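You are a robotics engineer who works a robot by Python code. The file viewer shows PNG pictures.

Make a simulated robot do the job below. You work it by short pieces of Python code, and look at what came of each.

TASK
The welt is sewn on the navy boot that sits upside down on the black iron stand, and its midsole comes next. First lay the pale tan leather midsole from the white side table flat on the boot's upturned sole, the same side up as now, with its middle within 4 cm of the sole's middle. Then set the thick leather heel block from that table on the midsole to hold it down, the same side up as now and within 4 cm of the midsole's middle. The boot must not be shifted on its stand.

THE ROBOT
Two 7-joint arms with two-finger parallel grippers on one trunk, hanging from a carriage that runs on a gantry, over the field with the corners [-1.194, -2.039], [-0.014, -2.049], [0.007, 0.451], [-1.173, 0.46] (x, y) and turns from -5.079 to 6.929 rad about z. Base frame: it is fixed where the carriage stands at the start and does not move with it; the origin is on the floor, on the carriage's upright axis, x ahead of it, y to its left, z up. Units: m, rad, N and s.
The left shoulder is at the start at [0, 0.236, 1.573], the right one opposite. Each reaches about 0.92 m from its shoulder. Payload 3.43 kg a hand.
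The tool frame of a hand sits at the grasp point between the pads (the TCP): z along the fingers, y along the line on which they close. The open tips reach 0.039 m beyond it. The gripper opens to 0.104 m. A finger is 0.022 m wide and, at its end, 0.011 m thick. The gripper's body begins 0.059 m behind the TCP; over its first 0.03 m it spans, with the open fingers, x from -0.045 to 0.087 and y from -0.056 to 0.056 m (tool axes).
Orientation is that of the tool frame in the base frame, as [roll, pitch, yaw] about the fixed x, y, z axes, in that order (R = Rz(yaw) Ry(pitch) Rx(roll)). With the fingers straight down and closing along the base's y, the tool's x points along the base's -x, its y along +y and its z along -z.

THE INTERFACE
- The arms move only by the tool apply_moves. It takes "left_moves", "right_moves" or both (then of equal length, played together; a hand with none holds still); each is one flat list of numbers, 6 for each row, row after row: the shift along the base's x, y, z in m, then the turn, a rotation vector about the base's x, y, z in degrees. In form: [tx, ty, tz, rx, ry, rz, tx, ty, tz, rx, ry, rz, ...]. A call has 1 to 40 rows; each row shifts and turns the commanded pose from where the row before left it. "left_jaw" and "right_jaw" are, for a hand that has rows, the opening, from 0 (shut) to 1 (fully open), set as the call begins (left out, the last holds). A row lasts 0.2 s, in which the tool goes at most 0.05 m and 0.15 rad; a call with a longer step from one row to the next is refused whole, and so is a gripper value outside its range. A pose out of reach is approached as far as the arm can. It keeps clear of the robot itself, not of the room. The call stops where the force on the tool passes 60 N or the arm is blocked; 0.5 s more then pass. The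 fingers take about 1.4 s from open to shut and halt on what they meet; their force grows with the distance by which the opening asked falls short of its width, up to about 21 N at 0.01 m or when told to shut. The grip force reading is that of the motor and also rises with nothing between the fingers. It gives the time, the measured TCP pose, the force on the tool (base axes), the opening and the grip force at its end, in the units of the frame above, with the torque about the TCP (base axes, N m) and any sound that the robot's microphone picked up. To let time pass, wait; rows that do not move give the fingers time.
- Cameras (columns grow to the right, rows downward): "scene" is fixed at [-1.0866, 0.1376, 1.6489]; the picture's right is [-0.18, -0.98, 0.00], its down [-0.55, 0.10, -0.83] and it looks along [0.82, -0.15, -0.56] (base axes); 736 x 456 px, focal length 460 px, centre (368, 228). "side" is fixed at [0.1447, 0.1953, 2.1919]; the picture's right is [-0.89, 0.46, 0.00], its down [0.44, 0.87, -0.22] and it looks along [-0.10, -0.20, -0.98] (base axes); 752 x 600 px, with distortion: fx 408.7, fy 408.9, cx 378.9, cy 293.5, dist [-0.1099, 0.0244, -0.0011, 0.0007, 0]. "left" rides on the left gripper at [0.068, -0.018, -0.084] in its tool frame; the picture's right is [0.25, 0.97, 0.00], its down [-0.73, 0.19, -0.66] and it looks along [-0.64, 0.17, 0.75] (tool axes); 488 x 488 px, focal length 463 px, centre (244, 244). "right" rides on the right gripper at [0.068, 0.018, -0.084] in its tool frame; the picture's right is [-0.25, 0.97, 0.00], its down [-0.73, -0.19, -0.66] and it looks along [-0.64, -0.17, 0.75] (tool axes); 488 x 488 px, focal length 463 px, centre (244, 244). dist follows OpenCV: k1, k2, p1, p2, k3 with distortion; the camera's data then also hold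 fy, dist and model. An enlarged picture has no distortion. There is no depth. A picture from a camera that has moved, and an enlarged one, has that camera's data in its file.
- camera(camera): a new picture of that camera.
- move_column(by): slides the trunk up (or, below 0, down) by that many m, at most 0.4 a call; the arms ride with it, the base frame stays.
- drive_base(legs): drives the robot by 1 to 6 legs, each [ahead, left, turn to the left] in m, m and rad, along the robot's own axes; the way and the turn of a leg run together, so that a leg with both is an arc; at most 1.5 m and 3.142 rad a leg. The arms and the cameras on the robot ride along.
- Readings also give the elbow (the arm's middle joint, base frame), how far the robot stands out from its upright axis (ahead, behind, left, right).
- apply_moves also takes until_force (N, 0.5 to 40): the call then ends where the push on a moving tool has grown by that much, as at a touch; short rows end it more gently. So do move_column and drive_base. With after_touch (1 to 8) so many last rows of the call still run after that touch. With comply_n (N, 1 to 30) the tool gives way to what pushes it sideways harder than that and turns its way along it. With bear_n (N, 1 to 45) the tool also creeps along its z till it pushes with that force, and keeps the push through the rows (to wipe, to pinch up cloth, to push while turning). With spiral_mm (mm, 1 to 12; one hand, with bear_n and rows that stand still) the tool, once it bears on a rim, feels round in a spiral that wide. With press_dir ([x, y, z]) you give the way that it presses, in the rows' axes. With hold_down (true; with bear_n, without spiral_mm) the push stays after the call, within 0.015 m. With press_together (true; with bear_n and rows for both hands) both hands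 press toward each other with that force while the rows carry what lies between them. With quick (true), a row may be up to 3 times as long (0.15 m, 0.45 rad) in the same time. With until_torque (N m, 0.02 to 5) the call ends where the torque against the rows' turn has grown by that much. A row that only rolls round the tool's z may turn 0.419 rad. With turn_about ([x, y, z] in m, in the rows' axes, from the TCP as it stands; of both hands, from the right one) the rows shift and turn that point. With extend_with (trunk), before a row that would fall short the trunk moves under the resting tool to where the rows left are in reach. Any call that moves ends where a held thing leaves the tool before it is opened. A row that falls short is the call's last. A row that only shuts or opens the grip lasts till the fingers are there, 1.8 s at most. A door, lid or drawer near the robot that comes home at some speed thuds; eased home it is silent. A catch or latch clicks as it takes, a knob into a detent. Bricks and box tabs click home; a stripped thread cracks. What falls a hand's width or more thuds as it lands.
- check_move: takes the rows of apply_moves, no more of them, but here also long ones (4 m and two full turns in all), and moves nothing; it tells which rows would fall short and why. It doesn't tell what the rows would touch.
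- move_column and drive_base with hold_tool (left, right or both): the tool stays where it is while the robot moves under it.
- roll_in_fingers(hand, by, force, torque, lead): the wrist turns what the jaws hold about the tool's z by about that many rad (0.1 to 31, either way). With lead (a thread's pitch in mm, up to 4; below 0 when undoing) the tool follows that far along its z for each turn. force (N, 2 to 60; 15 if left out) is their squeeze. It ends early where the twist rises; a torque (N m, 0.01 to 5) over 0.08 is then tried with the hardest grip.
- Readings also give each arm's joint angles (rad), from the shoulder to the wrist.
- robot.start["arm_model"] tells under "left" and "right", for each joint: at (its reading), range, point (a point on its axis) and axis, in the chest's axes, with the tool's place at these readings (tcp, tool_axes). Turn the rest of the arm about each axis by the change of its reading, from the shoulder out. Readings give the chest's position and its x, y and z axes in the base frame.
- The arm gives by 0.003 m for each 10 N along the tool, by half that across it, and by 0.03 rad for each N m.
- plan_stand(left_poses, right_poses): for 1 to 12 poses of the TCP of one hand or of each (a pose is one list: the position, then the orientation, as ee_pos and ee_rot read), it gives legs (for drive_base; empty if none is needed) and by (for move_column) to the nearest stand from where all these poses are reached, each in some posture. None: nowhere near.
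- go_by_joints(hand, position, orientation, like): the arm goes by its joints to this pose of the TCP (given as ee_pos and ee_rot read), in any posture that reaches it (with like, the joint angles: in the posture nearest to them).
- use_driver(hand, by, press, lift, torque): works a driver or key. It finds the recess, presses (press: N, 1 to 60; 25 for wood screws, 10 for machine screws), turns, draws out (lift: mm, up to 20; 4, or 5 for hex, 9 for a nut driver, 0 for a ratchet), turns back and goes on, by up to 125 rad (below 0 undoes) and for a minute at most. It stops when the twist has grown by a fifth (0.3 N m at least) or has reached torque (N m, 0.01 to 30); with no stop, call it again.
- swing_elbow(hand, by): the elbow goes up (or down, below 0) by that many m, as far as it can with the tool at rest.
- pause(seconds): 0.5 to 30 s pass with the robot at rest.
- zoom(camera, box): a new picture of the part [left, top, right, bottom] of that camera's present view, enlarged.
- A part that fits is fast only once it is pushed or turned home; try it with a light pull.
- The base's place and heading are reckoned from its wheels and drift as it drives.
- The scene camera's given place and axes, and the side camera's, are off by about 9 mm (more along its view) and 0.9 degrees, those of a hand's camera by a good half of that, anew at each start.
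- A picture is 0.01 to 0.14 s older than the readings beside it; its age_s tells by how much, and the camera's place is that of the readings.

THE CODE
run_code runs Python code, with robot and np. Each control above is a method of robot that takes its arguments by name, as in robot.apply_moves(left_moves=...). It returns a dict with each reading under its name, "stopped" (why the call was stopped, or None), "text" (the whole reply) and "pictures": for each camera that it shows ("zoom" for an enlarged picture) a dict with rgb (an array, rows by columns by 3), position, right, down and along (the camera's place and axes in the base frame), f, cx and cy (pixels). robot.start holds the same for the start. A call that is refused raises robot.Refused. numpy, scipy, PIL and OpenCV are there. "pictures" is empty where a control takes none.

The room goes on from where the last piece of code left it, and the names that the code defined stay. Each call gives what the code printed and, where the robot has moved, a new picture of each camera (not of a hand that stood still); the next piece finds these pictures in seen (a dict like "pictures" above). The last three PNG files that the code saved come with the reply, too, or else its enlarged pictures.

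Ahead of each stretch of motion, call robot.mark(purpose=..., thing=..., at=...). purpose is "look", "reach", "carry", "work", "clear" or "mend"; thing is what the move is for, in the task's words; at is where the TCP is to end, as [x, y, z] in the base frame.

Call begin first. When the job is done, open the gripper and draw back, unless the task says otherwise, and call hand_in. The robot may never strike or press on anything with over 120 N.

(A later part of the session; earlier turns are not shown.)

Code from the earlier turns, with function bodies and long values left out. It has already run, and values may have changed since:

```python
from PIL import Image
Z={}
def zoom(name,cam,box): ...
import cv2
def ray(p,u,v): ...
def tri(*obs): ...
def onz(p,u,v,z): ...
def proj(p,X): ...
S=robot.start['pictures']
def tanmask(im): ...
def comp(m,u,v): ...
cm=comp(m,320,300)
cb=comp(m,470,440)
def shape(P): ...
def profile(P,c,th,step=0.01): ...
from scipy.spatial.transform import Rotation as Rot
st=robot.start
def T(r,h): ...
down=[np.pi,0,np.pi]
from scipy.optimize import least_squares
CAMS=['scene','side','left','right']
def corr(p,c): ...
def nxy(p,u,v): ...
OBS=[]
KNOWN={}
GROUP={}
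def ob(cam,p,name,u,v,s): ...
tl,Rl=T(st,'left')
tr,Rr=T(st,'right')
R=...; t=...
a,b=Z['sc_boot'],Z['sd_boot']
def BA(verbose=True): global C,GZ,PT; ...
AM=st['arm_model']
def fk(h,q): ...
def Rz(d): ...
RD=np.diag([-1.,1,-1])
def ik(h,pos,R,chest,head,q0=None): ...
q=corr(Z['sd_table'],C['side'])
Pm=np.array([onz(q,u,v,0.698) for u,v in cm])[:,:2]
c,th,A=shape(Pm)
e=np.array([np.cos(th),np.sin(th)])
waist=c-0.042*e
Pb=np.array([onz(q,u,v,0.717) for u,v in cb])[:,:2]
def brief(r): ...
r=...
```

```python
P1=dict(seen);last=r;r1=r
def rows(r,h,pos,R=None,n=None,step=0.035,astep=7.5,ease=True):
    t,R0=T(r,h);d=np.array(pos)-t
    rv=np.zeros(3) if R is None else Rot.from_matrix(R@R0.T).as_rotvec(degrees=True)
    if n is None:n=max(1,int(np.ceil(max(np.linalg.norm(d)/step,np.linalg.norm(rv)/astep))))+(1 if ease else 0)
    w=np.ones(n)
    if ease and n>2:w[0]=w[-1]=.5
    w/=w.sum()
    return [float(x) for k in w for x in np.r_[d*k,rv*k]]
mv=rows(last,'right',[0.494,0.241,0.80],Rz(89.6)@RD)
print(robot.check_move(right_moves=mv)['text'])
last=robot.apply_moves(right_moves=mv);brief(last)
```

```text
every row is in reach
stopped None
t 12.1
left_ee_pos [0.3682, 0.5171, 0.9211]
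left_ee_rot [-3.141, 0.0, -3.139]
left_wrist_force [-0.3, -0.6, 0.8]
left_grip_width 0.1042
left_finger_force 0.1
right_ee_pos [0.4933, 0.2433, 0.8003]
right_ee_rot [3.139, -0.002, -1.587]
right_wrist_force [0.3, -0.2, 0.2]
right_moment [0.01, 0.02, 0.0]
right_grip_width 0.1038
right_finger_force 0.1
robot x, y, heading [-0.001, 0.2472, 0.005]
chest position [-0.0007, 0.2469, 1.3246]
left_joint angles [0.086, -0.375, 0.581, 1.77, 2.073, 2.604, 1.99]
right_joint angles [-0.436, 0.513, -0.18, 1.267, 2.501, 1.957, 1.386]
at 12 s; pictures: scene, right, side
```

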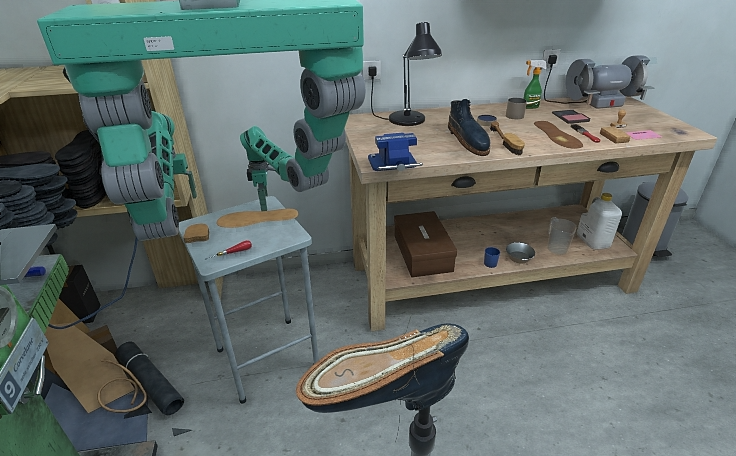

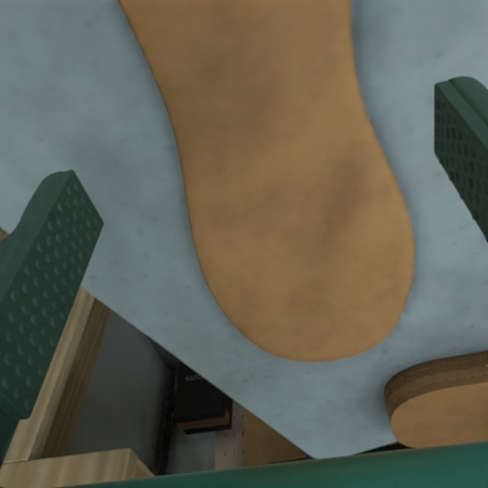

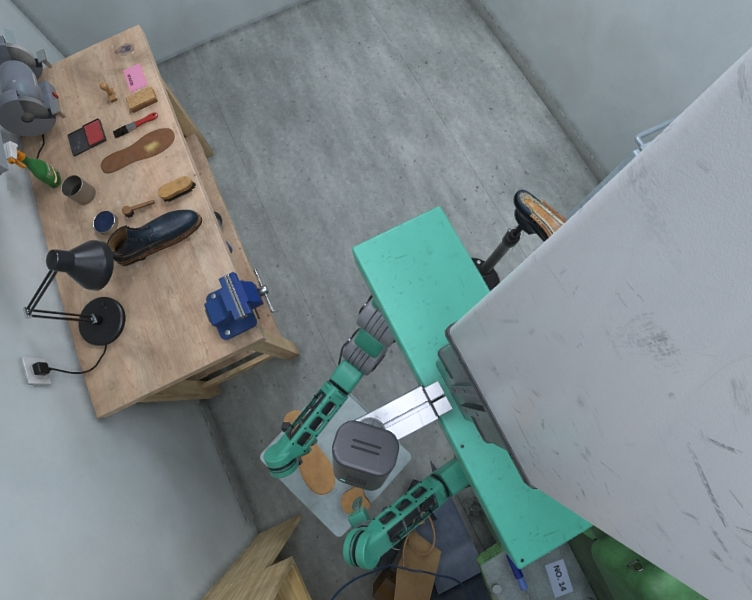

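```python
P2=dict(seen);r2=last
from scipy.spatial import cKDTree
p=P2['right'];m=tanmask(p['rgb']);c2=comp(m,280,200);c2=c2[c2[:,1]>2]
qr=corr(p,C['right'])
# model outline in own frame
c,th,A=shape(Pm);e=np.array([np.cos(th),np.sin(th)]);n=np.array([-e[1],e[0]])
MOD=np.c_[(Pm-c)@e,(Pm-c)@n]
from scipy.ndimage import gaussian_filter1d
MOD=gaussian_filter1d(MOD,2,axis=0,mode='wrap')
tt=np.linspace(0,len(MOD),6000);MODd=np.c_[[np.interp(tt,np.arange(len(MOD)),MOD[:,k],period=len(MOD)) for k in(0,1)]].T
tree=cKDTree(MODd)
D=np.array([ray(qr,u,v)[1] for u,v in c2[::4]]);o=qr['position']
def f(x):
    X=o+D*((x[3]-o[2])/D[:,2])[:,None];d=X[:,:2]-x[:2]
    L=np.c_[d@[np.cos(x[2]),np.sin(x[2])],d@[-np.sin(x[2]),np.cos(x[2])]]
    return tree.query(L)[0]
s=least_squares(f,[c[0],c[1],th,0.698],x_scale=[.01,.01,.05,.01],diff_step=1e-3);print(s.x,np.degrees(s.x[2]),np.sqrt(np.mean(s.fun**2)))
MID=s.x
X=o+D*((MID[3]-o[2])/D[:,2])[:,None];profile(np.array([onz(qr,u,v,MID[3])[:2] for u,v in c2]),MID[:2],MID[2])
print('waist',MID[:2]-0.042*np.array([np.cos(MID[2]),np.sin(MID[2])]))
ob('right',P1['right'],'tc2',217,99,3);ob('left',P1['left'],'tc3',273,217,3)
BA()
zoom('r_edge','right',[300,20,400,120]);zoom('r_edge2','right',[110,10,210,110]);zoom('sc_g','scene',[210,175,315,240])
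```

```text
[0.4865 0.2857 1.5678 0.7033] 89.82551048528626 0.0002458314233393947
s range -0.0810411735565181 0.14861994798899195
-0.08 -0.0404 -0.0401 w 0.0003
-0.07 -0.0397 -0.0393 w 0.0003
-0.06 -0.0391 0.0375 w 0.0766
-0.05 -0.0388 0.0365 w 0.0753
-0.04 -0.0389 0.0364 w 0.0753
-0.03 -0.0397 0.0369 w 0.0767
-0.02 -0.0414 0.0383 w 0.0797
-0.01 -0.0434 0.0406 w 0.0841
-0.0 -0.0457 0.0432 w 0.0889
0.01 -0.0483 0.0463 w 0.0946
0.02 -0.0502 0.0488 w 0.099
0.03 -0.0522 0.0511 w 0.1033
0.04 -0.0537 0.053 w 0.1066
0.05 -0.0546 0.0544 w 0.1091
0.06 -0.0549 0.0551 w 0.11
0.07 -0.0547 0.0548 w 0.1095
0.08 -0.0539 0.0539 w 0.1079
0.09 -0.0523 0.0525 w 0.1048
0.1 -0.0497 0.0505 w 0.1002
0.11 -0.0467 0.0479 w 0.0946
0.12 -0.0424 0.0439 w 0.0864
0.13 -0.0369 0.0386 w 0.0755
0.14 -0.0255 0.0306 w 0.0561
waist [0.4864 0.2437]
scene [0.2998 0.1516 1.0495] [ 0.0012 -0.0037  0.0076]
side [ 0.09   -0.9968 -0.1104] [-0.0026  0.0001 -0.0009]
left [ 0.079   0.152  -0.1086] [-0.0029 -0.0061 -0.0023]
right [-0.015  -0.1645 -0.037 ] [ 0.0007 -0.0022  0.0015]
{'S1': [-0.5571, 0.0979, 1.0081], 'S2': [-0.5691, 0.0695, 1.0084], 'awl': [0.2625, 0.4567, 0.6941], 'b1': [0.3803, 0.4538, 0.7161], 'b2': [0.381, 0.5336, 0.7161], 'bench': [1.0703, -0.1353, 0.8665], 'brass': [0.2746, 0.4043, 0.6987], 'd1': [-0.5008, -0.0605, 1.0098], 'tc1': [0.3147, 0.0871, 0.6913], 'tc2': [0.6614, 0.2184, 0.6912], 'tc3': [0.5239, 0.5815, 0.6912], 'w1': [-0.4921, -0.0637, 1.0089], 'w2': [-0.5601, -0.0932, 1.0116]} {'blocktop': np.float64(0.7160922629220818), 'table': np.float64(0.691244061062901)}
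[('scene', 'd1', [1.7, -0.3])]
r_edge (488, 488, 3) {'position': array([0.4743, 0.1758, 0.8843]), 'right': array([-0.964 ,  0.266 ,  0.0019]), 'down': array([0.2025, 0.7293, 0.6535]), 'along': array([ 0.1724,  0.6304, -0.7569]), 'f': 2261.5, 'cx': -273.3, 'cy': 1093.1, 'age_s': 0.017}
r_edge2 (488, 488, 3) {'position': array([0.4743, 0.1758, 0.8843]), 'right': array([-0.964 ,  0.266 ,  0.0019]), 'down': array([0.2025, 0.7293, 0.6535]), 'along': array([ 0.1724,  0.6304, -0.7569]), 'f': 2261.5, 'cx': 653.9, 'cy': 1141.9, 'age_s': 0.017}
sc_g (456, 736, 3) {'position': array([-1.0866,  0.1376,  1.6489]), 'right': array([-0.1808, -0.9835,  0.    ]), 'down': array([-0.5482,  0.1008, -0.8303]), 'along': array([ 0.8166, -0.1501, -0.5574]), 'f': 3224.4, 'cx': 1107.5, 'cy': 371.7, 'age_s': 0.038}
at 12 s; pictures: r_edge.png, r_edge2.png, sc_g.png
```

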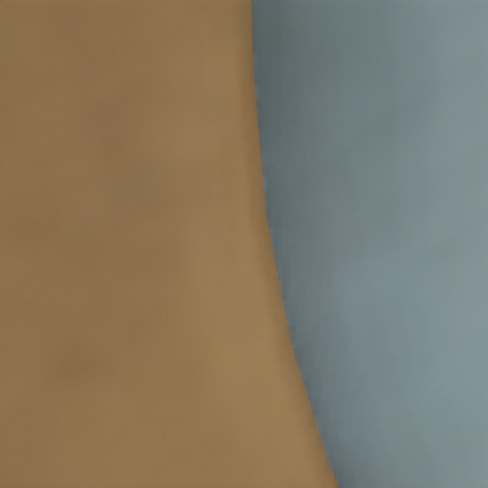

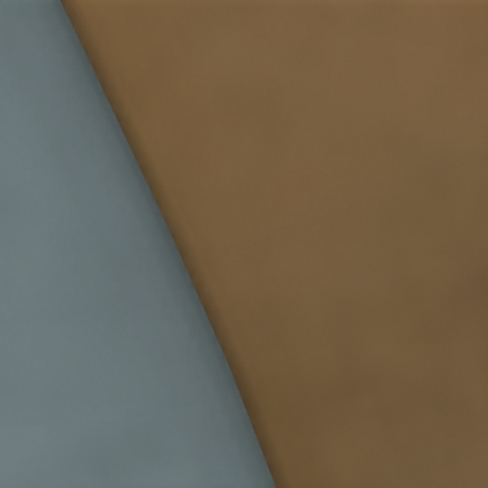

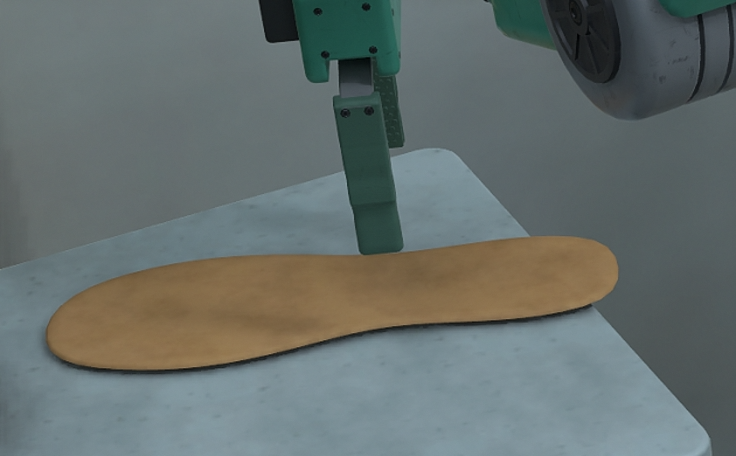

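```python
robot.mark(purpose='reach',thing='pale tan leather midsole',at=[0.4878,0.242,0.735])
mv=rows(last,'right',[0.4878,0.242,0.748],Rz(90)@RD,n=4,ease=False)+[0,0,-0.0015,0,0,0]*16
last=robot.apply_moves(right_moves=mv,right_jaw=0.93,until_force=3);print(last['text'])
zoom('sc_g','scene',[230,185,305,232])
```

```text
t: 15.8
left_ee_pos: [0.3711, 0.5154, 0.9215]
left_ee_rot: [-3.141, 0.0, -3.139]
left_wrist_force: [0.2, 0.2, 0.1]
left_moment: [0.02, 0.04, 0.02]
left_grip_width: 0.1042
left_finger_force: 0.0
left_joint angles: [0.087, -0.372, 0.579, 1.768, 2.075, 2.604, 1.988]
left_elbow: [0.0115, 0.4832, 1.0243]
right_ee_pos: [0.4896, 0.2397, 0.7432]
right_ee_rot: [-3.137, 0.001, -1.562]
right_wrist_force: [-0.1, -0.3, 1.4]
right_moment: [0.04, -0.06, 0.04]
right_grip_width: 0.0968
right_finger_force: 0.1
right_joint angles: [-0.436, 0.545, -0.223, 1.121, 2.613, 1.728, 1.471]
right_elbow: [0.1532, 0.085, 1.0449]
right joints allow a turn about the tool's z of: [1.396, -4.363]
trunk travel left (down, up): [-0.337, 0.303]
robot x, y, heading: [-0.0009, 0.2472, 0.005]
stands out: [0.552, 0.13, 0.334, 0.33]
chest position: [-0.0006, 0.2469, 1.3246]
chest axes: [[1.0, 0.0031, 0.0], [-0.0031, 1.0, 0.0], [0.0, 0.0, 1.0]]
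stopped in row 10 (right hand): the force on the tool changed by as much as was asked; the commanded pose now lies on the row's line, as far along as the tool got
sc_g (456, 736, 3) {'position': array([-1.0866,  0.1376,  1.6489]), 'right': array([-0.1808, -0.9835,  0.    ]), 'down': array([-0.5482,  0.1008, -0.8303]), 'along': array([ 0.8166, -0.1501, -0.5574]), 'f': 4463.0, 'cx': 1343.1, 'cy': 417.2, 'age_s': 0.042}
at 16 s; pictures: scene, right, side, sc_g.png
```

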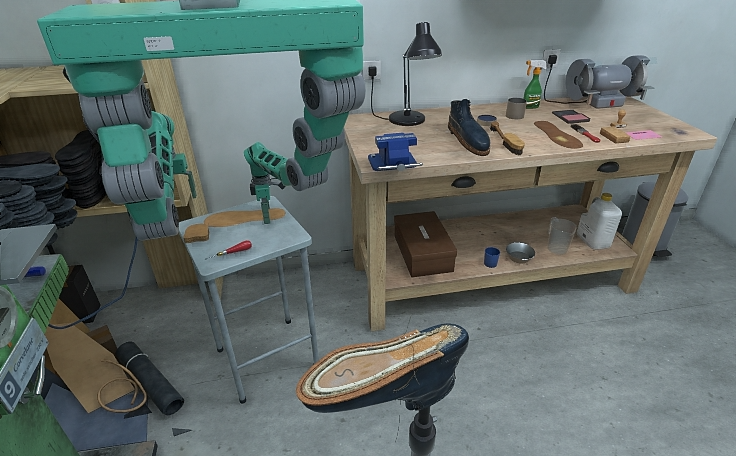

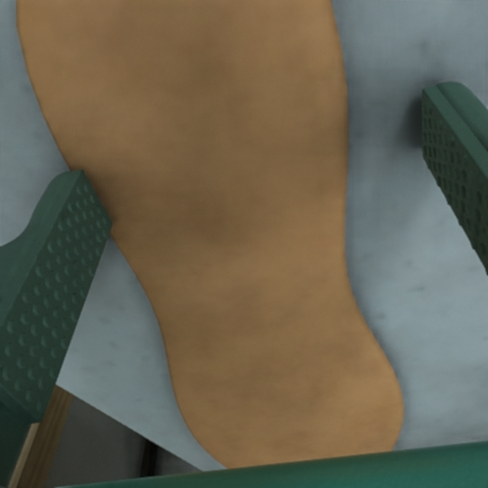

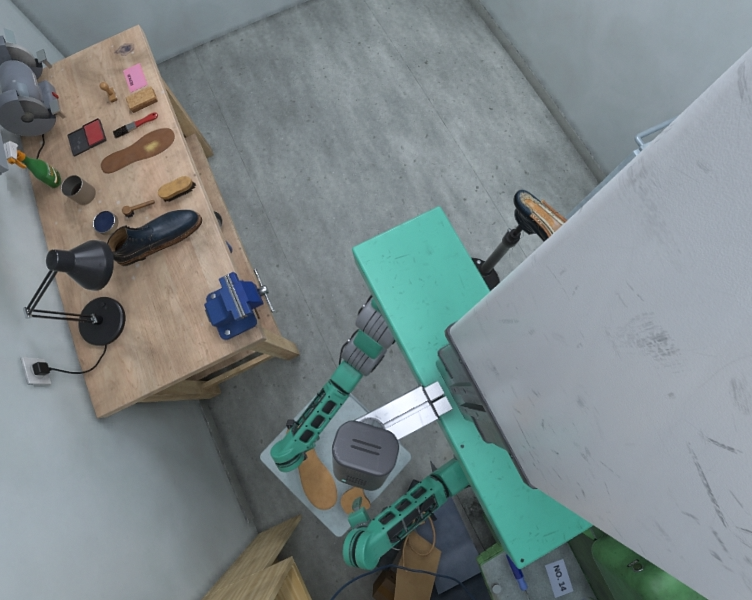

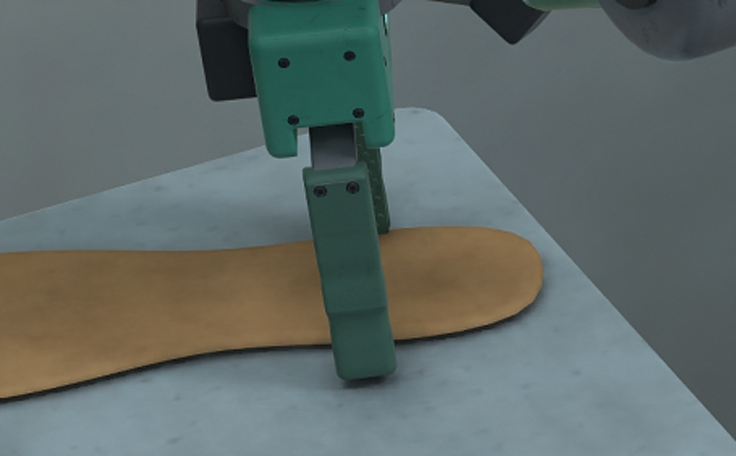

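```python
P3=dict(seen);r3=last
def fitmid(p,cam,pts,x0,fixz=None):
    q=corr(p,C[cam]);D=np.array([ray(q,u,v)[1] for u,v in pts]);o=q['position']
    def f(x):
        z=x[3] if fixz is None else fixz
        X=o+D*((z-o[2])/D[:,2])[:,None];d=X[:,:2]-x[:2]
        L=np.c_[d@[np.cos(x[2]),np.sin(x[2])],d@[-np.sin(x[2]),np.cos(x[2])]]
        return tree.query(L)[0]
    s=least_squares(f,x0,x_scale=[.01,.01,.05,.01],diff_step=1e-3,loss='cauchy',f_scale=.002)
    print(s.x,np.degrees(s.x[2]),'med',np.median(s.fun),'rms',np.sqrt(np.mean(s.fun**2)));return s.x
p=P3['right'];c3=comp(tanmask(p['rgb']),220,200);c3=c3[(c3[:,1]>2)&(c3[:,1]<445)&~((c3[:,0]<130)&(c3[:,1]>165)&(c3[:,1]<240))]
MID3=fitmid(p,'right',c3[::4],[0.495,0.335,1.57,0.703])
pz=zoom('sc_mid2','scene',[195,185,300,245])
cs=comp(tanmask(pz['rgb']),200,260)
for nm,pp,seed in(('before',Z['sc_mid'],(200,260)),('now',pz,(200,260))):
    cs=comp(tanmask(pp['rgb']),*seed);print(nm);fitmid(pp,'scene',cs[cs[:,0]<450][::4],[0.49,0.285 if nm=='before' else .335,1.57,0.703],fixz=.702)
zoom('r_t1','right',[30,130,170,270]);zoom('r_t2','right',[340,50,480,190])
```

```text
[0.5006 0.3336 1.5555 0.7036] 89.12356884227769 med 0.00018688027860421446 rms 0.00028044795264869964
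sc_mid2 (456, 736, 3) {'position': array([-1.0866,  0.1376,  1.6489]), 'right': array([-0.1808, -0.9835,  0.    ]), 'down': array([-0.5482,  0.1008, -0.8303]), 'along': array([ 0.8166, -0.1501, -0.5574]), 'f': 3224.4, 'cx': 1212.6, 'cy': 319.1, 'age_s': 0.042}
before
[0.4866 0.2826 1.5666 0.703 ] 89.75967989296176 med 0.0005270599651422536 rms 0.0006566049157447892
now
[0.5009 0.3316 1.5578 0.703 ] 89.25341677053672 med 0.0006110298458077667 rms 0.03369738216603228
r_t1 (488, 488, 3) {'position': array([0.4708, 0.1724, 0.8267]), 'right': array([-0.9698,  0.2436, -0.0031]), 'down': array([0.1813, 0.7299, 0.6592]), 'along': array([ 0.1628,  0.6388, -0.7519]), 'f': 1615.3, 'cx': 745.9, 'cy': 397.4, 'age_s': 0.021}
r_t2 (488, 488, 3) {'position': array([0.4708, 0.1724, 0.8267]), 'right': array([-0.9698,  0.2436, -0.0031]), 'down': array([0.1813, 0.7299, 0.6592]), 'along': array([ 0.1628,  0.6388, -0.7519]), 'f': 1615.3, 'cx': -334.6, 'cy': 676.2, 'age_s': 0.021}
at 16 s; pictures: sc_mid2.png, r_t1.png, r_t2.png
```

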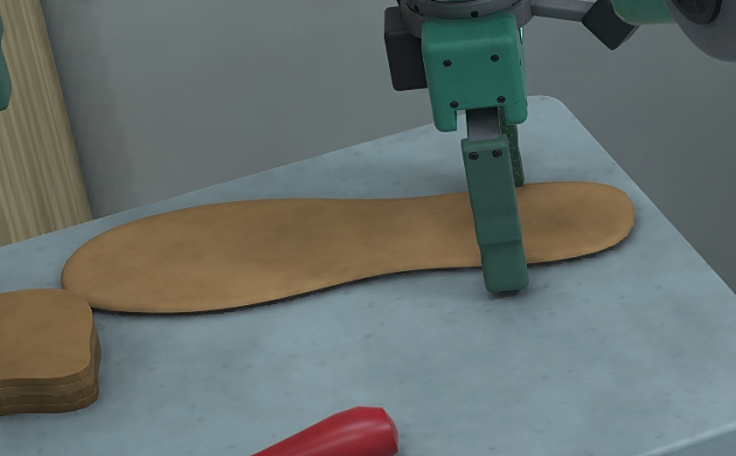

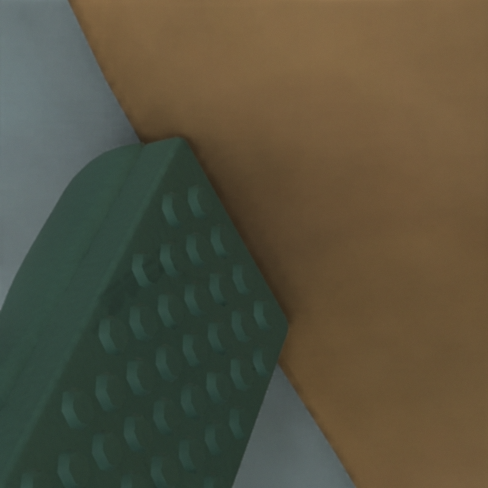

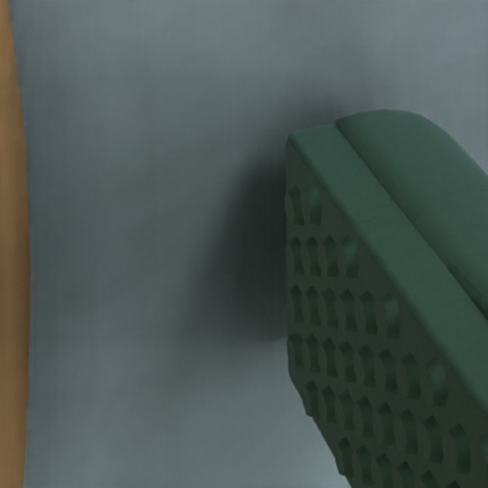

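```python
robot.mark(purpose='mend',thing='pale tan leather midsole',at=[0.5011,0.2896,0.738])
t,_=T(last,'right');d=np.array([0.5013,0.2896])-t[:2]
mv=[0,0,0.007,0,0,0, d[0]*.3,d[1]*.25,0.006,0,0,-.4, d[0]*.45,d[1]*.45,0,0,0,-.4, d[0]*.25,d[1]*.3,-0.005,0,0,-.3]
last=robot.apply_moves(right_moves=[float(x) for x in mv]);brief(last)
p=robot.camera(camera='right')['pictures']['right']
c4=comp(tanmask(p['rgb']),240,200);c4=c4[(c4[:,1]>2)&(c4[:,1]<440)]
MID4=fitmid(p,'right',c4[::4],MID3)
e=np.array([np.cos(MID4[2]),np.sin(MID4[2])]);n=np.array([-e[1],e[0]]);w=MID4[:2]-.044*e-.0012*n
t,_=T(last,'right');d=w-t[:2];print('waist',w,'off',d)
if np.linalg.norm(d)<0.006:
    robot.mark(purpose='reach',thing='pale tan leather midsole',at=[float(w[0]),float(w[1]),0.738])
    mv=[float(d[0]/2),float(d[1]/2),-0.0035,0,0,0]*2+[0,0,-0.0012,0,0,0]*12
    last=robot.apply_moves(right_moves=mv,until_force=3);print(last['text'])
    zoom('sc_g','scene',[220,187,295,234])
```

```text
stopped None
t 17.0
left_ee_pos [0.371, 0.5153, 0.9215]
left_ee_rot [-3.141, 0.0, -3.139]
left_wrist_force [0.1, -0.3, 0.4]
left_grip_width 0.1042
left_finger_force 0.0
right_ee_pos [0.4981, 0.2878, 0.7489]
right_ee_rot [-3.14, 0.001, -1.579]
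right_wrist_force [0.5, -0.3, 0.3]
right_moment [0.0, 0.03, -0.01]
right_grip_width 0.0968
right_finger_force 0.1
robot x, y, heading [-0.001, 0.2472, 0.005]
chest position [-0.0006, 0.2469, 1.3246]
left_joint angles [0.086, -0.372, 0.579, 1.768, 2.075, 2.602, 1.988]
right_joint angles [-0.506, 0.684, -0.23, 0.935, 2.641, 1.66, 1.588]
[0.5008 0.3344 1.5556 0.7037] 89.13029282855086 med 0.00017873876845721494 rms 0.0003059774530147754
waist [0.5013 0.2904] off [0.0032 0.0026]
t: 19.5
left_ee_pos: [0.371, 0.5153, 0.9215]
left_ee_rot: [-3.141, 0.0, -3.139]
left_wrist_force: [0.1, 0.2, -0.6]
left_moment: [-0.01, 0.0, -0.04]
left_grip_width: 0.1042
left_finger_force: 0.0
left_joint angles: [0.087, -0.372, 0.579, 1.766, 2.075, 2.604, 1.988]
left_elbow: [0.0115, 0.4832, 1.0243]
right_ee_pos: [0.5039, 0.2954, 0.7384]
right_ee_rot: [-3.14, 0.001, -1.579]
right_wrist_force: [-0.5, 0.3, 0.0]
right_moment: [0.03, 0.0, 0.03]
right_grip_width: 0.0968
right_finger_force: 0.1
right_joint angles: [-0.508, 0.754, -0.248, 0.813, 2.677, 1.573, 1.627]
right_elbow: [0.1924, 0.1195, 1.0838]
right joints allow a turn about the tool's z of: [1.222, -4.538]
trunk travel left (down, up): [-0.337, 0.303]
robot x, y, heading: [-0.0009, 0.2472, 0.005]
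stands out: [0.568, 0.13, 0.334, 0.332]
chest position: [-0.0006, 0.2469, 1.3245]
chest axes: [[1.0, 0.0031, 0.0], [-0.0031, 1.0, 0.0], [0.0, 0.0, 1.0]]
stopped in row 10 (right hand): the force on the tool changed by as much as was asked; the commanded pose now lies on the row's line, as far along as the tool got
sc_g (456, 736, 3) {'position': array([-1.0866,  0.1376,  1.6489]), 'right': array([-0.1808, -0.9835,  0.    ]), 'down': array([-0.5482,  0.1008, -0.8303]), 'along': array([ 0.8166, -0.1501, -0.5574]), 'f': 4463.0, 'cx': 1440.1, 'cy': 397.8, 'age_s': 0.03}
at 19 s; pictures: scene, right, side, sc_g.png
```

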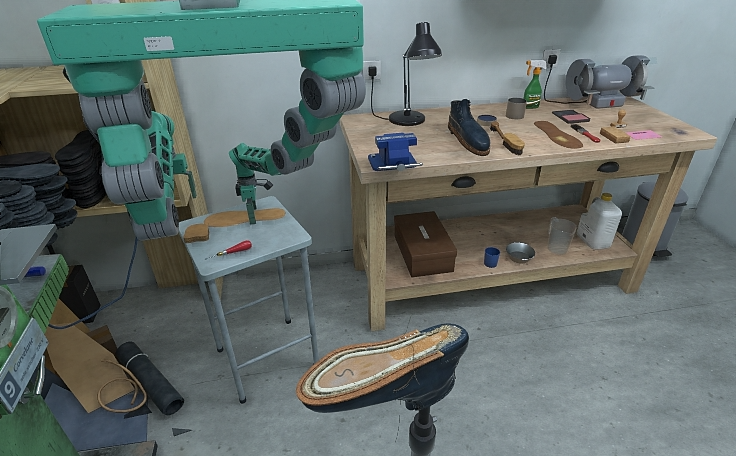

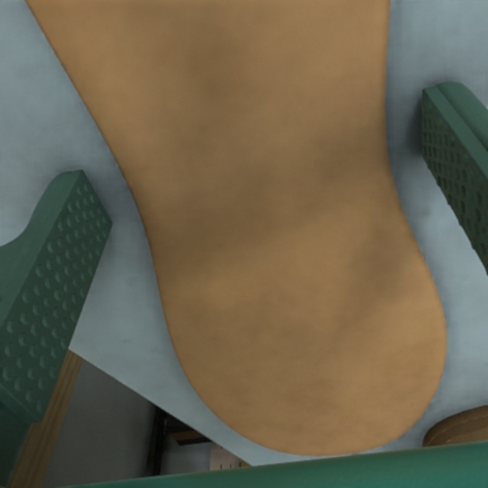

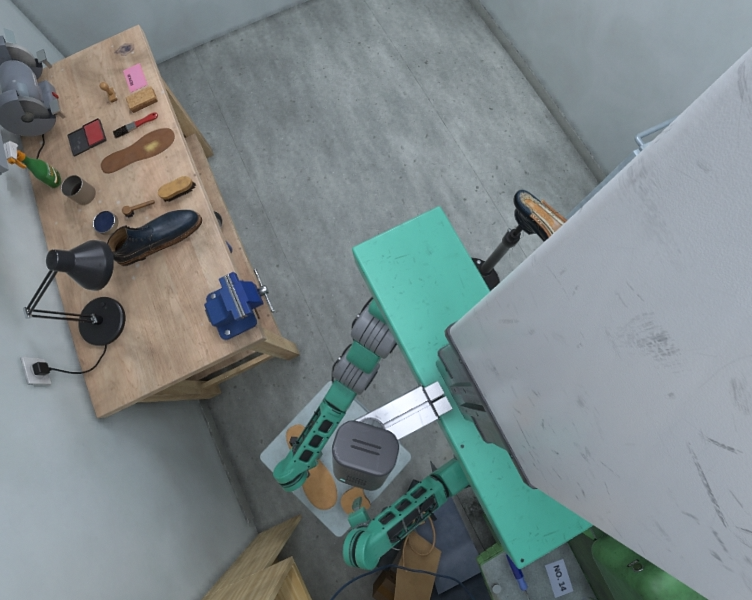

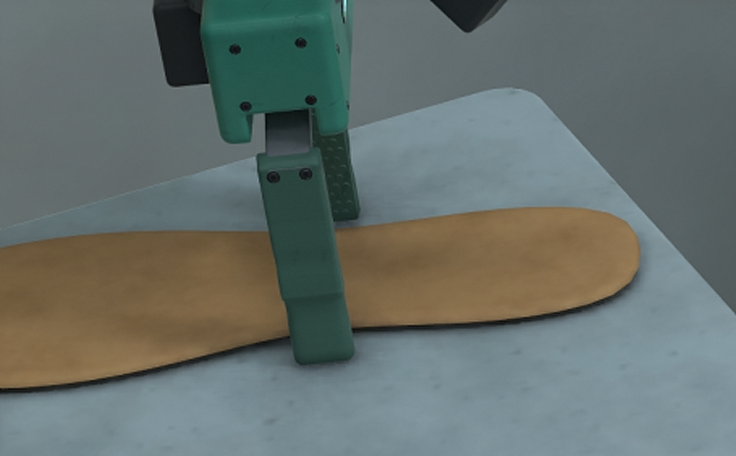

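```python
last=robot.apply_moves(right_moves=[-0.0015,-0.0035,0,0,0,0]+[0]*6*4,right_jaw=0.645);print(last['text'])
zoom('sc_g','scene',[195,185,300,245])
```

```text
t: 20.5
left_ee_pos: [0.3709, 0.5153, 0.9215]
left_ee_rot: [-3.141, 0.0, -3.139]
left_wrist_force: [0.2, 0.7, -0.3]
left_mean force: [-0.31, -0.43, -0.21]
left_moment: [0.01, -0.01, 0.0]
left_grip_width: 0.1042
left_finger_force: 0.1
left_joint angles: [0.087, -0.372, 0.579, 1.768, 2.075, 2.604, 1.988]
left_elbow: [0.0115, 0.4832, 1.0243]
right_ee_pos: [0.5019, 0.2897, 0.738]
right_ee_rot: [3.142, 0.001, -1.579]
right_wrist_force: [-0.1, -0.1, -0.1]
right_mean force: [0.17, 0.03, 0.02]
right_moment: [-0.03, 0.03, 0.01]
right_grip_width: 0.0803
right_finger_force: 21.0
right_joint angles: [-0.504, 0.73, -0.244, 0.848, 2.67, 1.59, 1.616]
right_elbow: [0.1849, 0.1147, 1.0781]
right joints allow a turn about the tool's z of: [1.222, -4.538]
trunk travel left (down, up): [-0.337, 0.303]
robot x, y, heading: [-0.001, 0.2472, 0.005]
stands out: [0.559, 0.13, 0.334, 0.332]
chest position: [-0.0007, 0.2469, 1.3246]
chest axes: [[1.0, 0.0031, -0.0001], [-0.0031, 1.0, 0.0], [0.0001, 0.0, 1.0]]
sc_g (456, 736, 3) {'position': array([-1.0866,  0.1376,  1.6489]), 'right': array([-0.1808, -0.9835,  0.    ]), 'down': array([-0.5482,  0.1008, -0.8303]), 'along': array([ 0.8166, -0.1501, -0.5574]), 'f': 3224.4, 'cx': 1212.6, 'cy': 319.1, 'age_s': 0.038}
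at 21 s; pictures: scene, right, side, sc_g.png
```

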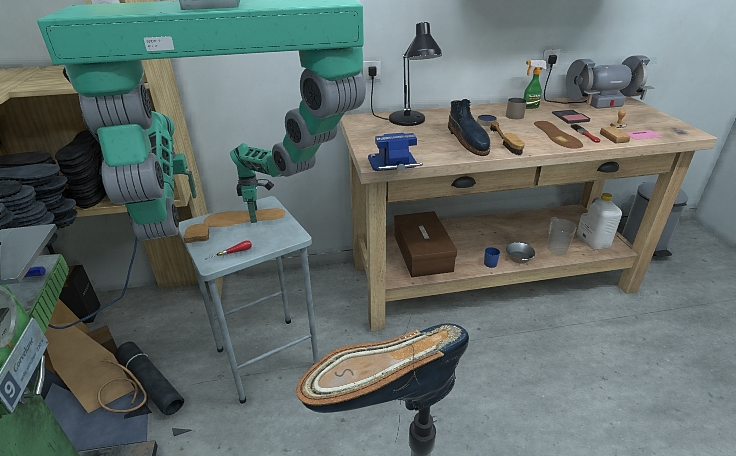

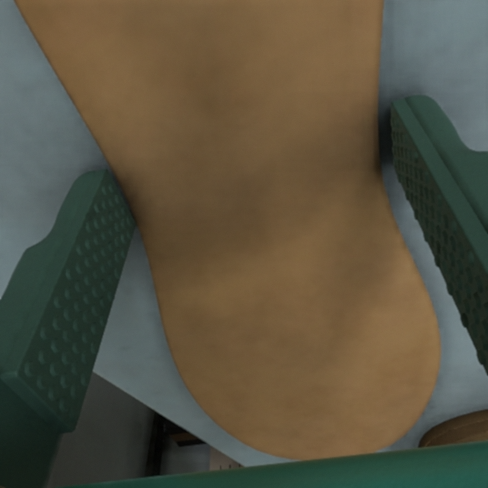

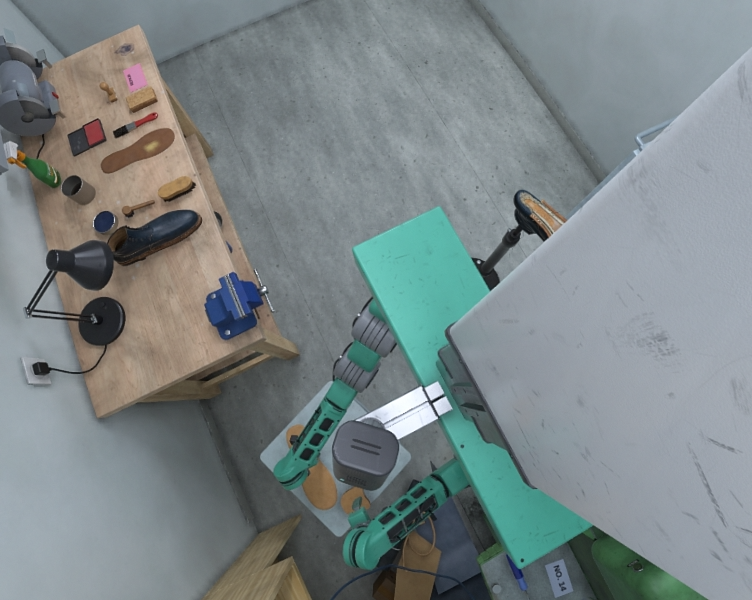

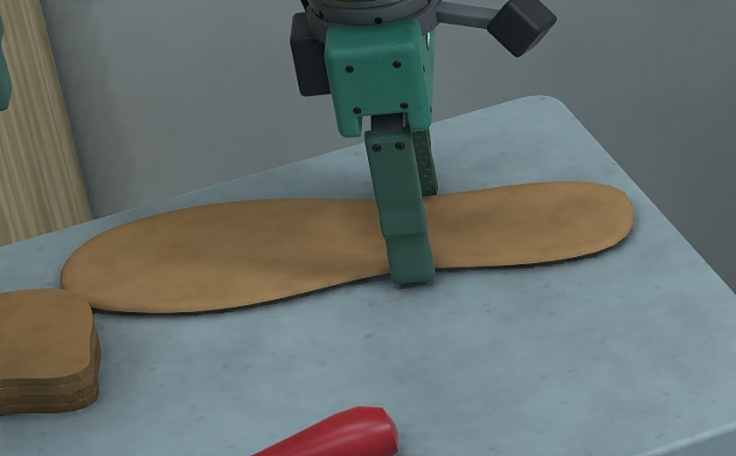

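```python
P5=dict(seen);r5=last
robot.mark(purpose='carry',thing='pale tan leather midsole',at=[0.48,0.15,0.90])
mv=[0,0,.004,0,0,0, 0,0,.008,0,0,0, 0,-.003,.013,0,0,0, 0,-.007,.015,0,0,0]
last=robot.apply_moves(right_moves=mv);brief(last)
zoom('sc_g','scene',[195,180,300,240])
```

```text
stopped None
t 21.8
left_ee_pos [0.3708, 0.5153, 0.9214]
left_ee_rot [-3.141, 0.0, -3.139]
left_wrist_force [0.1, 0.6, 0.1]
left_grip_width 0.1042
left_finger_force 0.0
right_ee_pos [0.5021, 0.278, 0.7766]
right_ee_rot [3.142, 0.001, -1.579]
right_wrist_force [-0.3, -0.3, -1.6]
right_moment [-0.03, 0.0, 0.01]
right_grip_width 0.0803
right_finger_force 21.0
robot x, y, heading [-0.001, 0.2472, 0.005]
chest position [-0.0008, 0.2469, 1.3246]
left_joint angles [0.087, -0.372, 0.579, 1.766, 2.075, 2.604, 1.988]
right_joint angles [-0.487, 0.62, -0.185, 1.052, 2.581, 1.794, 1.511]
sc_g (456, 736, 3) {'position': array([-1.0866,  0.1376,  1.6489]), 'right': array([-0.1808, -0.9835,  0.    ]), 'down': array([-0.5482,  0.1008, -0.8303]), 'along': array([ 0.8166, -0.1501, -0.5574]), 'f': 3224.4, 'cx': 1212.6, 'cy': 354.2, 'age_s': 0.041}
at 22 s; pictures: scene, right, side, sc_g.png
```

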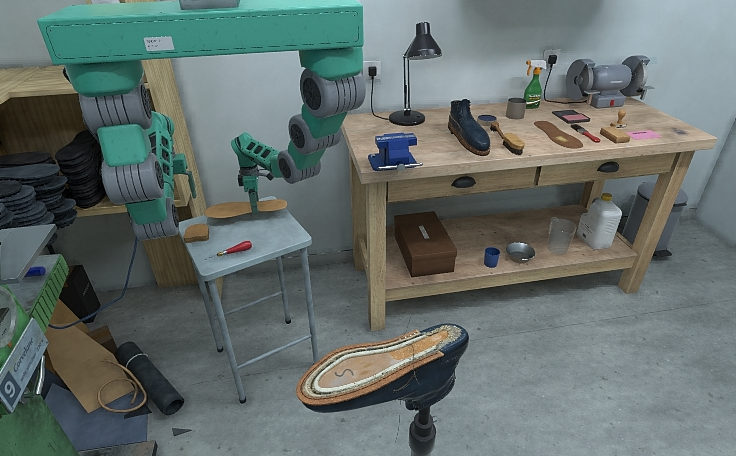

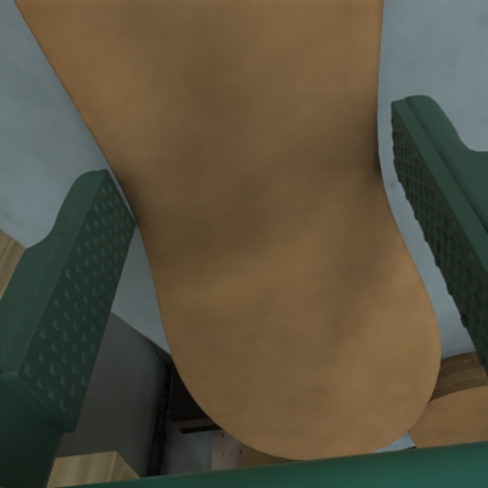

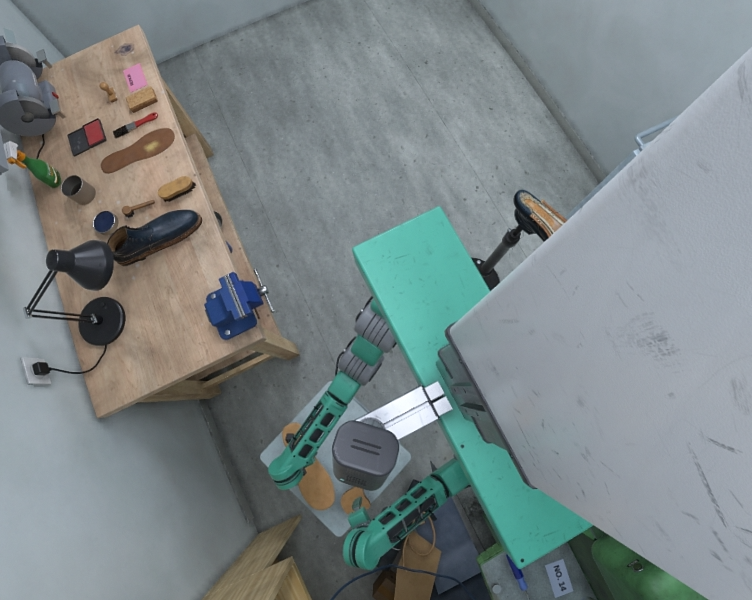

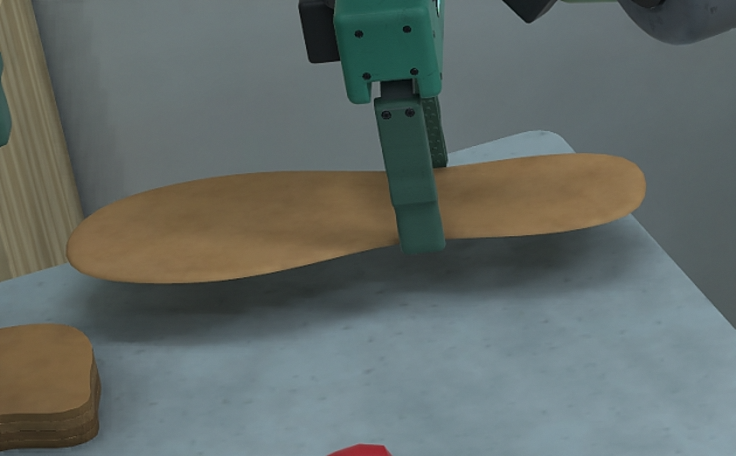

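```python
P6=dict(seen);r6=last
pl=robot.camera(camera='left')['pictures']['left'];PL6=pl
Image.fromarray(cv2.resize(pl['rgb'][0:260,60:320],None,fx=3,fy=3,interpolation=cv2.INTER_CUBIC)).save('l_blk2.png')
ql=corr(pl,C['left'])
g=cv2.GaussianBlur(pl['rgb'].astype(np.float32),(0,0),1)
mk=(tanmask(pl['rgb'])&(g[...,0]>120)).astype(np.uint8)
cbl=comp(mk,190,80)
qs=corr(Z['sd_table'],C['side']);gs=cv2.GaussianBlur(Z['sd_table']['rgb'].astype(np.float32),(0,0),.7)
cbs=comp((tanmask(Z['sd_table']['rgb'])&(gs[...,0]>115)).astype(np.uint8),470,440)
Bs=np.array([onz(qs,u,v,0.722)[:2] for u,v in cbs]);print('side',shape(Bs))
for z in(0.718,0.724,0.73):
    B=np.array([onz(ql,u,v,z)[:2] for u,v in cbl]);print(z,shape(B))
B=np.array([onz(ql,u,v,.724)[:2] for u,v in cbl]);cB=shape(B)[0]
for a in range(-10,21,5):
    n=np.array([-np.sin(np.radians(a)),np.cos(np.radians(a))]);print(a,np.ptp(B@n).round(4),np.ptp(Bs@n).round(4))
profile(B,cB,np.radians(0),0.008);profile(Bs,shape(Bs)[0],np.radians(0),0.008)
qc=corr(Z['sc_block'],C['scene']);b0=onz(qc,190,330,0.699);o,d=ray(qc,176,279);k=np.linalg.norm(b0[:2]-o[:2])/np.linalg.norm(d[:2]);print('block top',o+k*d,b0)
qd=corr(S['side'],C['side'])
print('wall',onz(qd,470,0,0),onz(qd,605,175,0),'caster',onz(qd,626,355,0.03))
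for z in(.8,.9,1.0,1.1):print('chest top',z,onz(qd,641,148,z),onz(qd,716,345,z))
print(robot.plan_stand(left_poses=[[-0.9,-0.1,1.1,np.pi,0,np.radians(-75)],[-0.55,0.0,1.08,np.pi,0,np.radians(-75)]],right_poses=[[-0.54,-0.035,1.05,np.pi,0,np.radians(-75)],[-0.2,0.05,1.1,np.pi,0,np.radians(-75)]])['text'])
```

```text
side (array([0.4186, 0.4931]), np.float64(0.03575228551389929), 0.006392390758366324)
0.718 (array([0.4143, 0.4905]), np.float64(3.0607221464983896), 0.006578151711885352)
0.724 (array([0.4118, 0.4906]), np.float64(3.0607217164628846), 0.006304485109042376)
0.73 (array([0.4093, 0.4907]), np.float64(3.0607219194367077), 0.006036632516998332)
-10 0.0875 0.0884
-5 0.0846 0.0857
0 0.0832 0.084
5 0.0839 0.0847
10 0.0872 0.0876
15 0.09 0.0902
20 0.0926 0.093
s range -0.042502844485282465 0.0464000814979596
-0.04 -0.0315 0.0371 w 0.0686
-0.032 -0.0416 0.041 w 0.0827
-0.024 -0.0416 0.0408 w 0.0823
-0.016 -0.0402 0.0399 w 0.0801
-0.008 -0.0401 0.0397 w 0.0797
0.0 -0.0399 0.0398 w 0.0796
0.008 -0.0397 0.0397 w 0.0794
0.016 -0.039 0.0387 w 0.0778
0.024 -0.037 0.0368 w 0.0738
0.032 -0.0331 0.0331 w 0.0661
0.04 -0.0264 0.0267 w 0.053
s range -0.04253168310381095 0.046803656581974884
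-0.04 -0.0375 0.0369 w 0.0744
-0.032 -0.0418 0.0409 w 0.0828
-0.024 -0.042 0.0415 w 0.0835
-0.016 -0.0411 0.0404 w 0.0815
-0.008 -0.0401 0.0401 w 0.0802
0.0 -0.0403 0.0402 w 0.0805
0.008 -0.0402 0.0403 w 0.0805
0.016 -0.0392 0.0393 w 0.0785
0.024 -0.0366 0.0374 w 0.0741
0.032 -0.0332 0.0336 w 0.0669
0.04 -0.0267 0.0266 w 0.0533
block top [0.3737 0.5329 0.7209] [0.3737 0.5331 0.699 ]
wall [-1.5703 -1.8662  0.    ] [-1.6074 -0.3028  0.    ] caster [-1.0801  0.6502  0.03  ]
chest top 0.8 [-1.1773 -0.1553  0.8   ] [-0.9699  0.622   0.8   ]
chest top 0.9 [-1.0822 -0.1302  0.9   ] [-0.8897  0.5913  0.9   ]
chest top 1.0 [-0.9872 -0.1051  1.    ] [-0.8095  0.5606  1.    ]
chest top 1.1 [-0.8921 -0.08    1.1   ] [-0.7293  0.5299  1.1   ]
legs: None
by: None
at 22 s; pictures: scene, side, l_blk2.png
```

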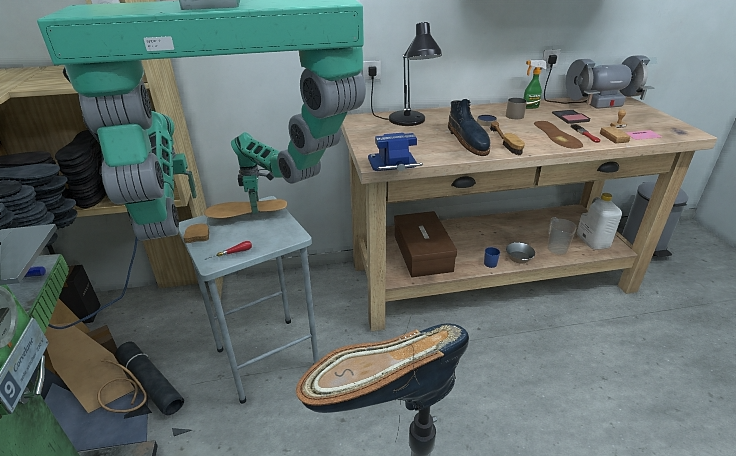

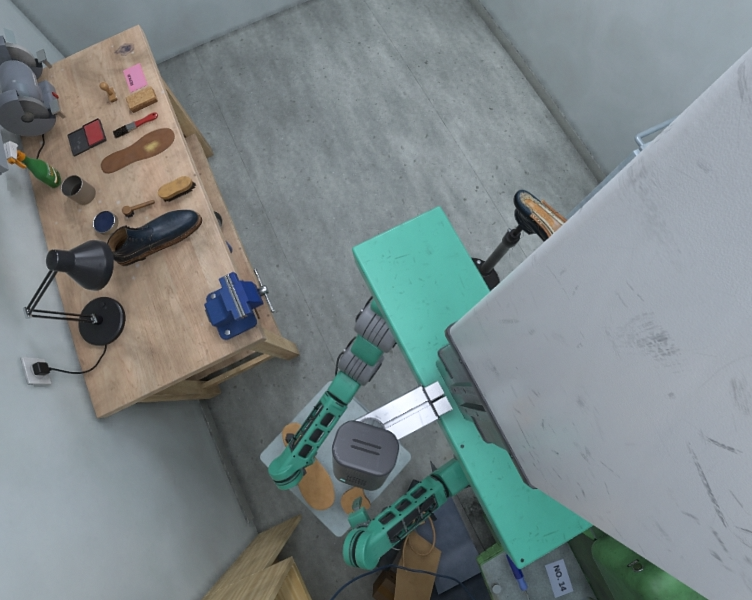

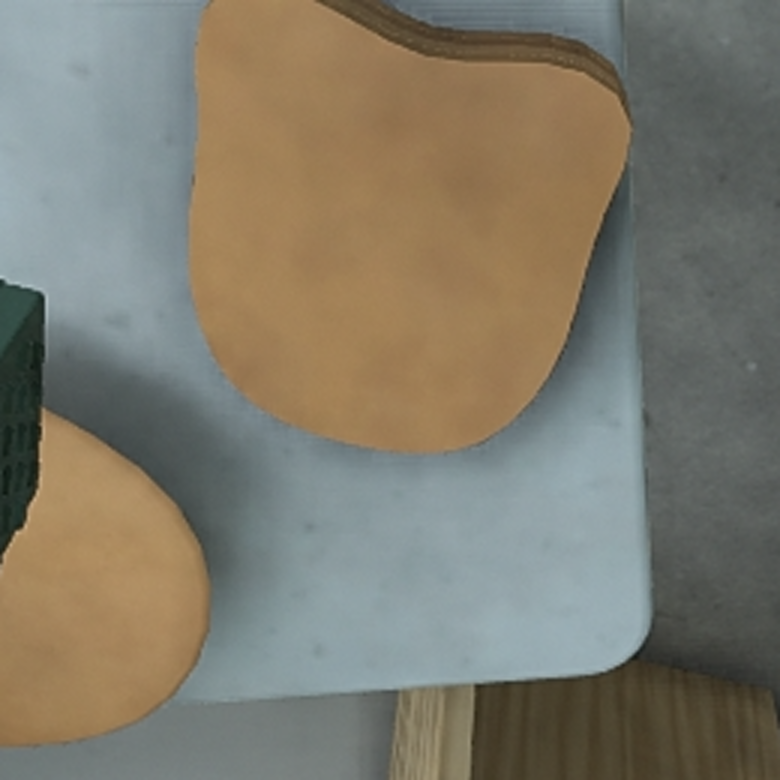

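```python
robot.mark(purpose='reach',thing='thick leather heel block',at=[0.411,0.491,0.743])
n=15
mr=rows(last,'right',[0.47,0.185,0.89],Rz(0.3)@RD,n=n)
ml=rows(last,'left',[0.411,0.491,0.785],Rz(0)@RD,n=n)
print(robot.check_move(left_moves=ml,right_moves=mr)['text'])
last=robot.apply_moves(left_moves=ml,right_moves=mr);brief(last)
def blockfit(pl,z,seed):
    ql=corr(pl,C['left']);g=cv2.GaussianBlur(pl['rgb'].astype(np.float32),(0,0),1)
    cbl=comp((tanmask(pl['rgb'])&(g[...,0]>118)).astype(np.uint8),*seed)
    B=np.array([onz(ql,u,v,z)[:2] for u,v in cbl]);print(z,shape(B),B.min(0),B.max(0));return B
pl=robot.camera(camera='left')['pictures']['left'];PL7=pl
sd=proj(corr(pl,C['left']),[0.413,0.491,0.722]).astype(int)
for z in(.719,.722,.725):blockfit(pl,z,sd)
```

```text
every row is in reach
stopped None
t 25.5
left_ee_pos [0.4099, 0.4923, 0.7865]
left_ee_rot [-3.141, 0.0, -3.139]
left_wrist_force [-0.9, -0.5, 0.4]
left_grip_width 0.1042
left_finger_force 0.0
right_ee_pos [0.4704, 0.1877, 0.8915]
right_ee_rot [-3.138, -0.002, -3.138]
right_wrist_force [0.4, 0.1, -0.8]
right_moment [-0.02, 0.08, 0.01]
right_grip_width 0.0803
right_finger_force 21.2
robot x, y, heading [-0.001, 0.2472, 0.005]
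chest position [-0.0008, 0.2469, 1.3246]
left_joint angles [0.021, -0.14, 0.253, 1.539, 2.463, 2.032, 2.442]
right_joint angles [-0.358, 0.304, 0.007, 1.571, 2.224, 2.41, 2.58]
0.719 (array([0.3998, 0.4948]), np.float64(1.415877952947618), 0.004016976341788657) [0.3719 0.4492] [0.4374 0.5338]
0.722 (array([0.3986, 0.4943]), np.float64(1.4158779224848221), 0.0038562159759765492) [0.3712 0.4496] [0.4354 0.5326]
0.725 (array([0.3973, 0.4938]), np.float64(1.4158777960822293), 0.003698739168499131) [0.3705 0.45  ] [0.4334 0.5313]
at 25 s; pictures: scene, right, left, side
```

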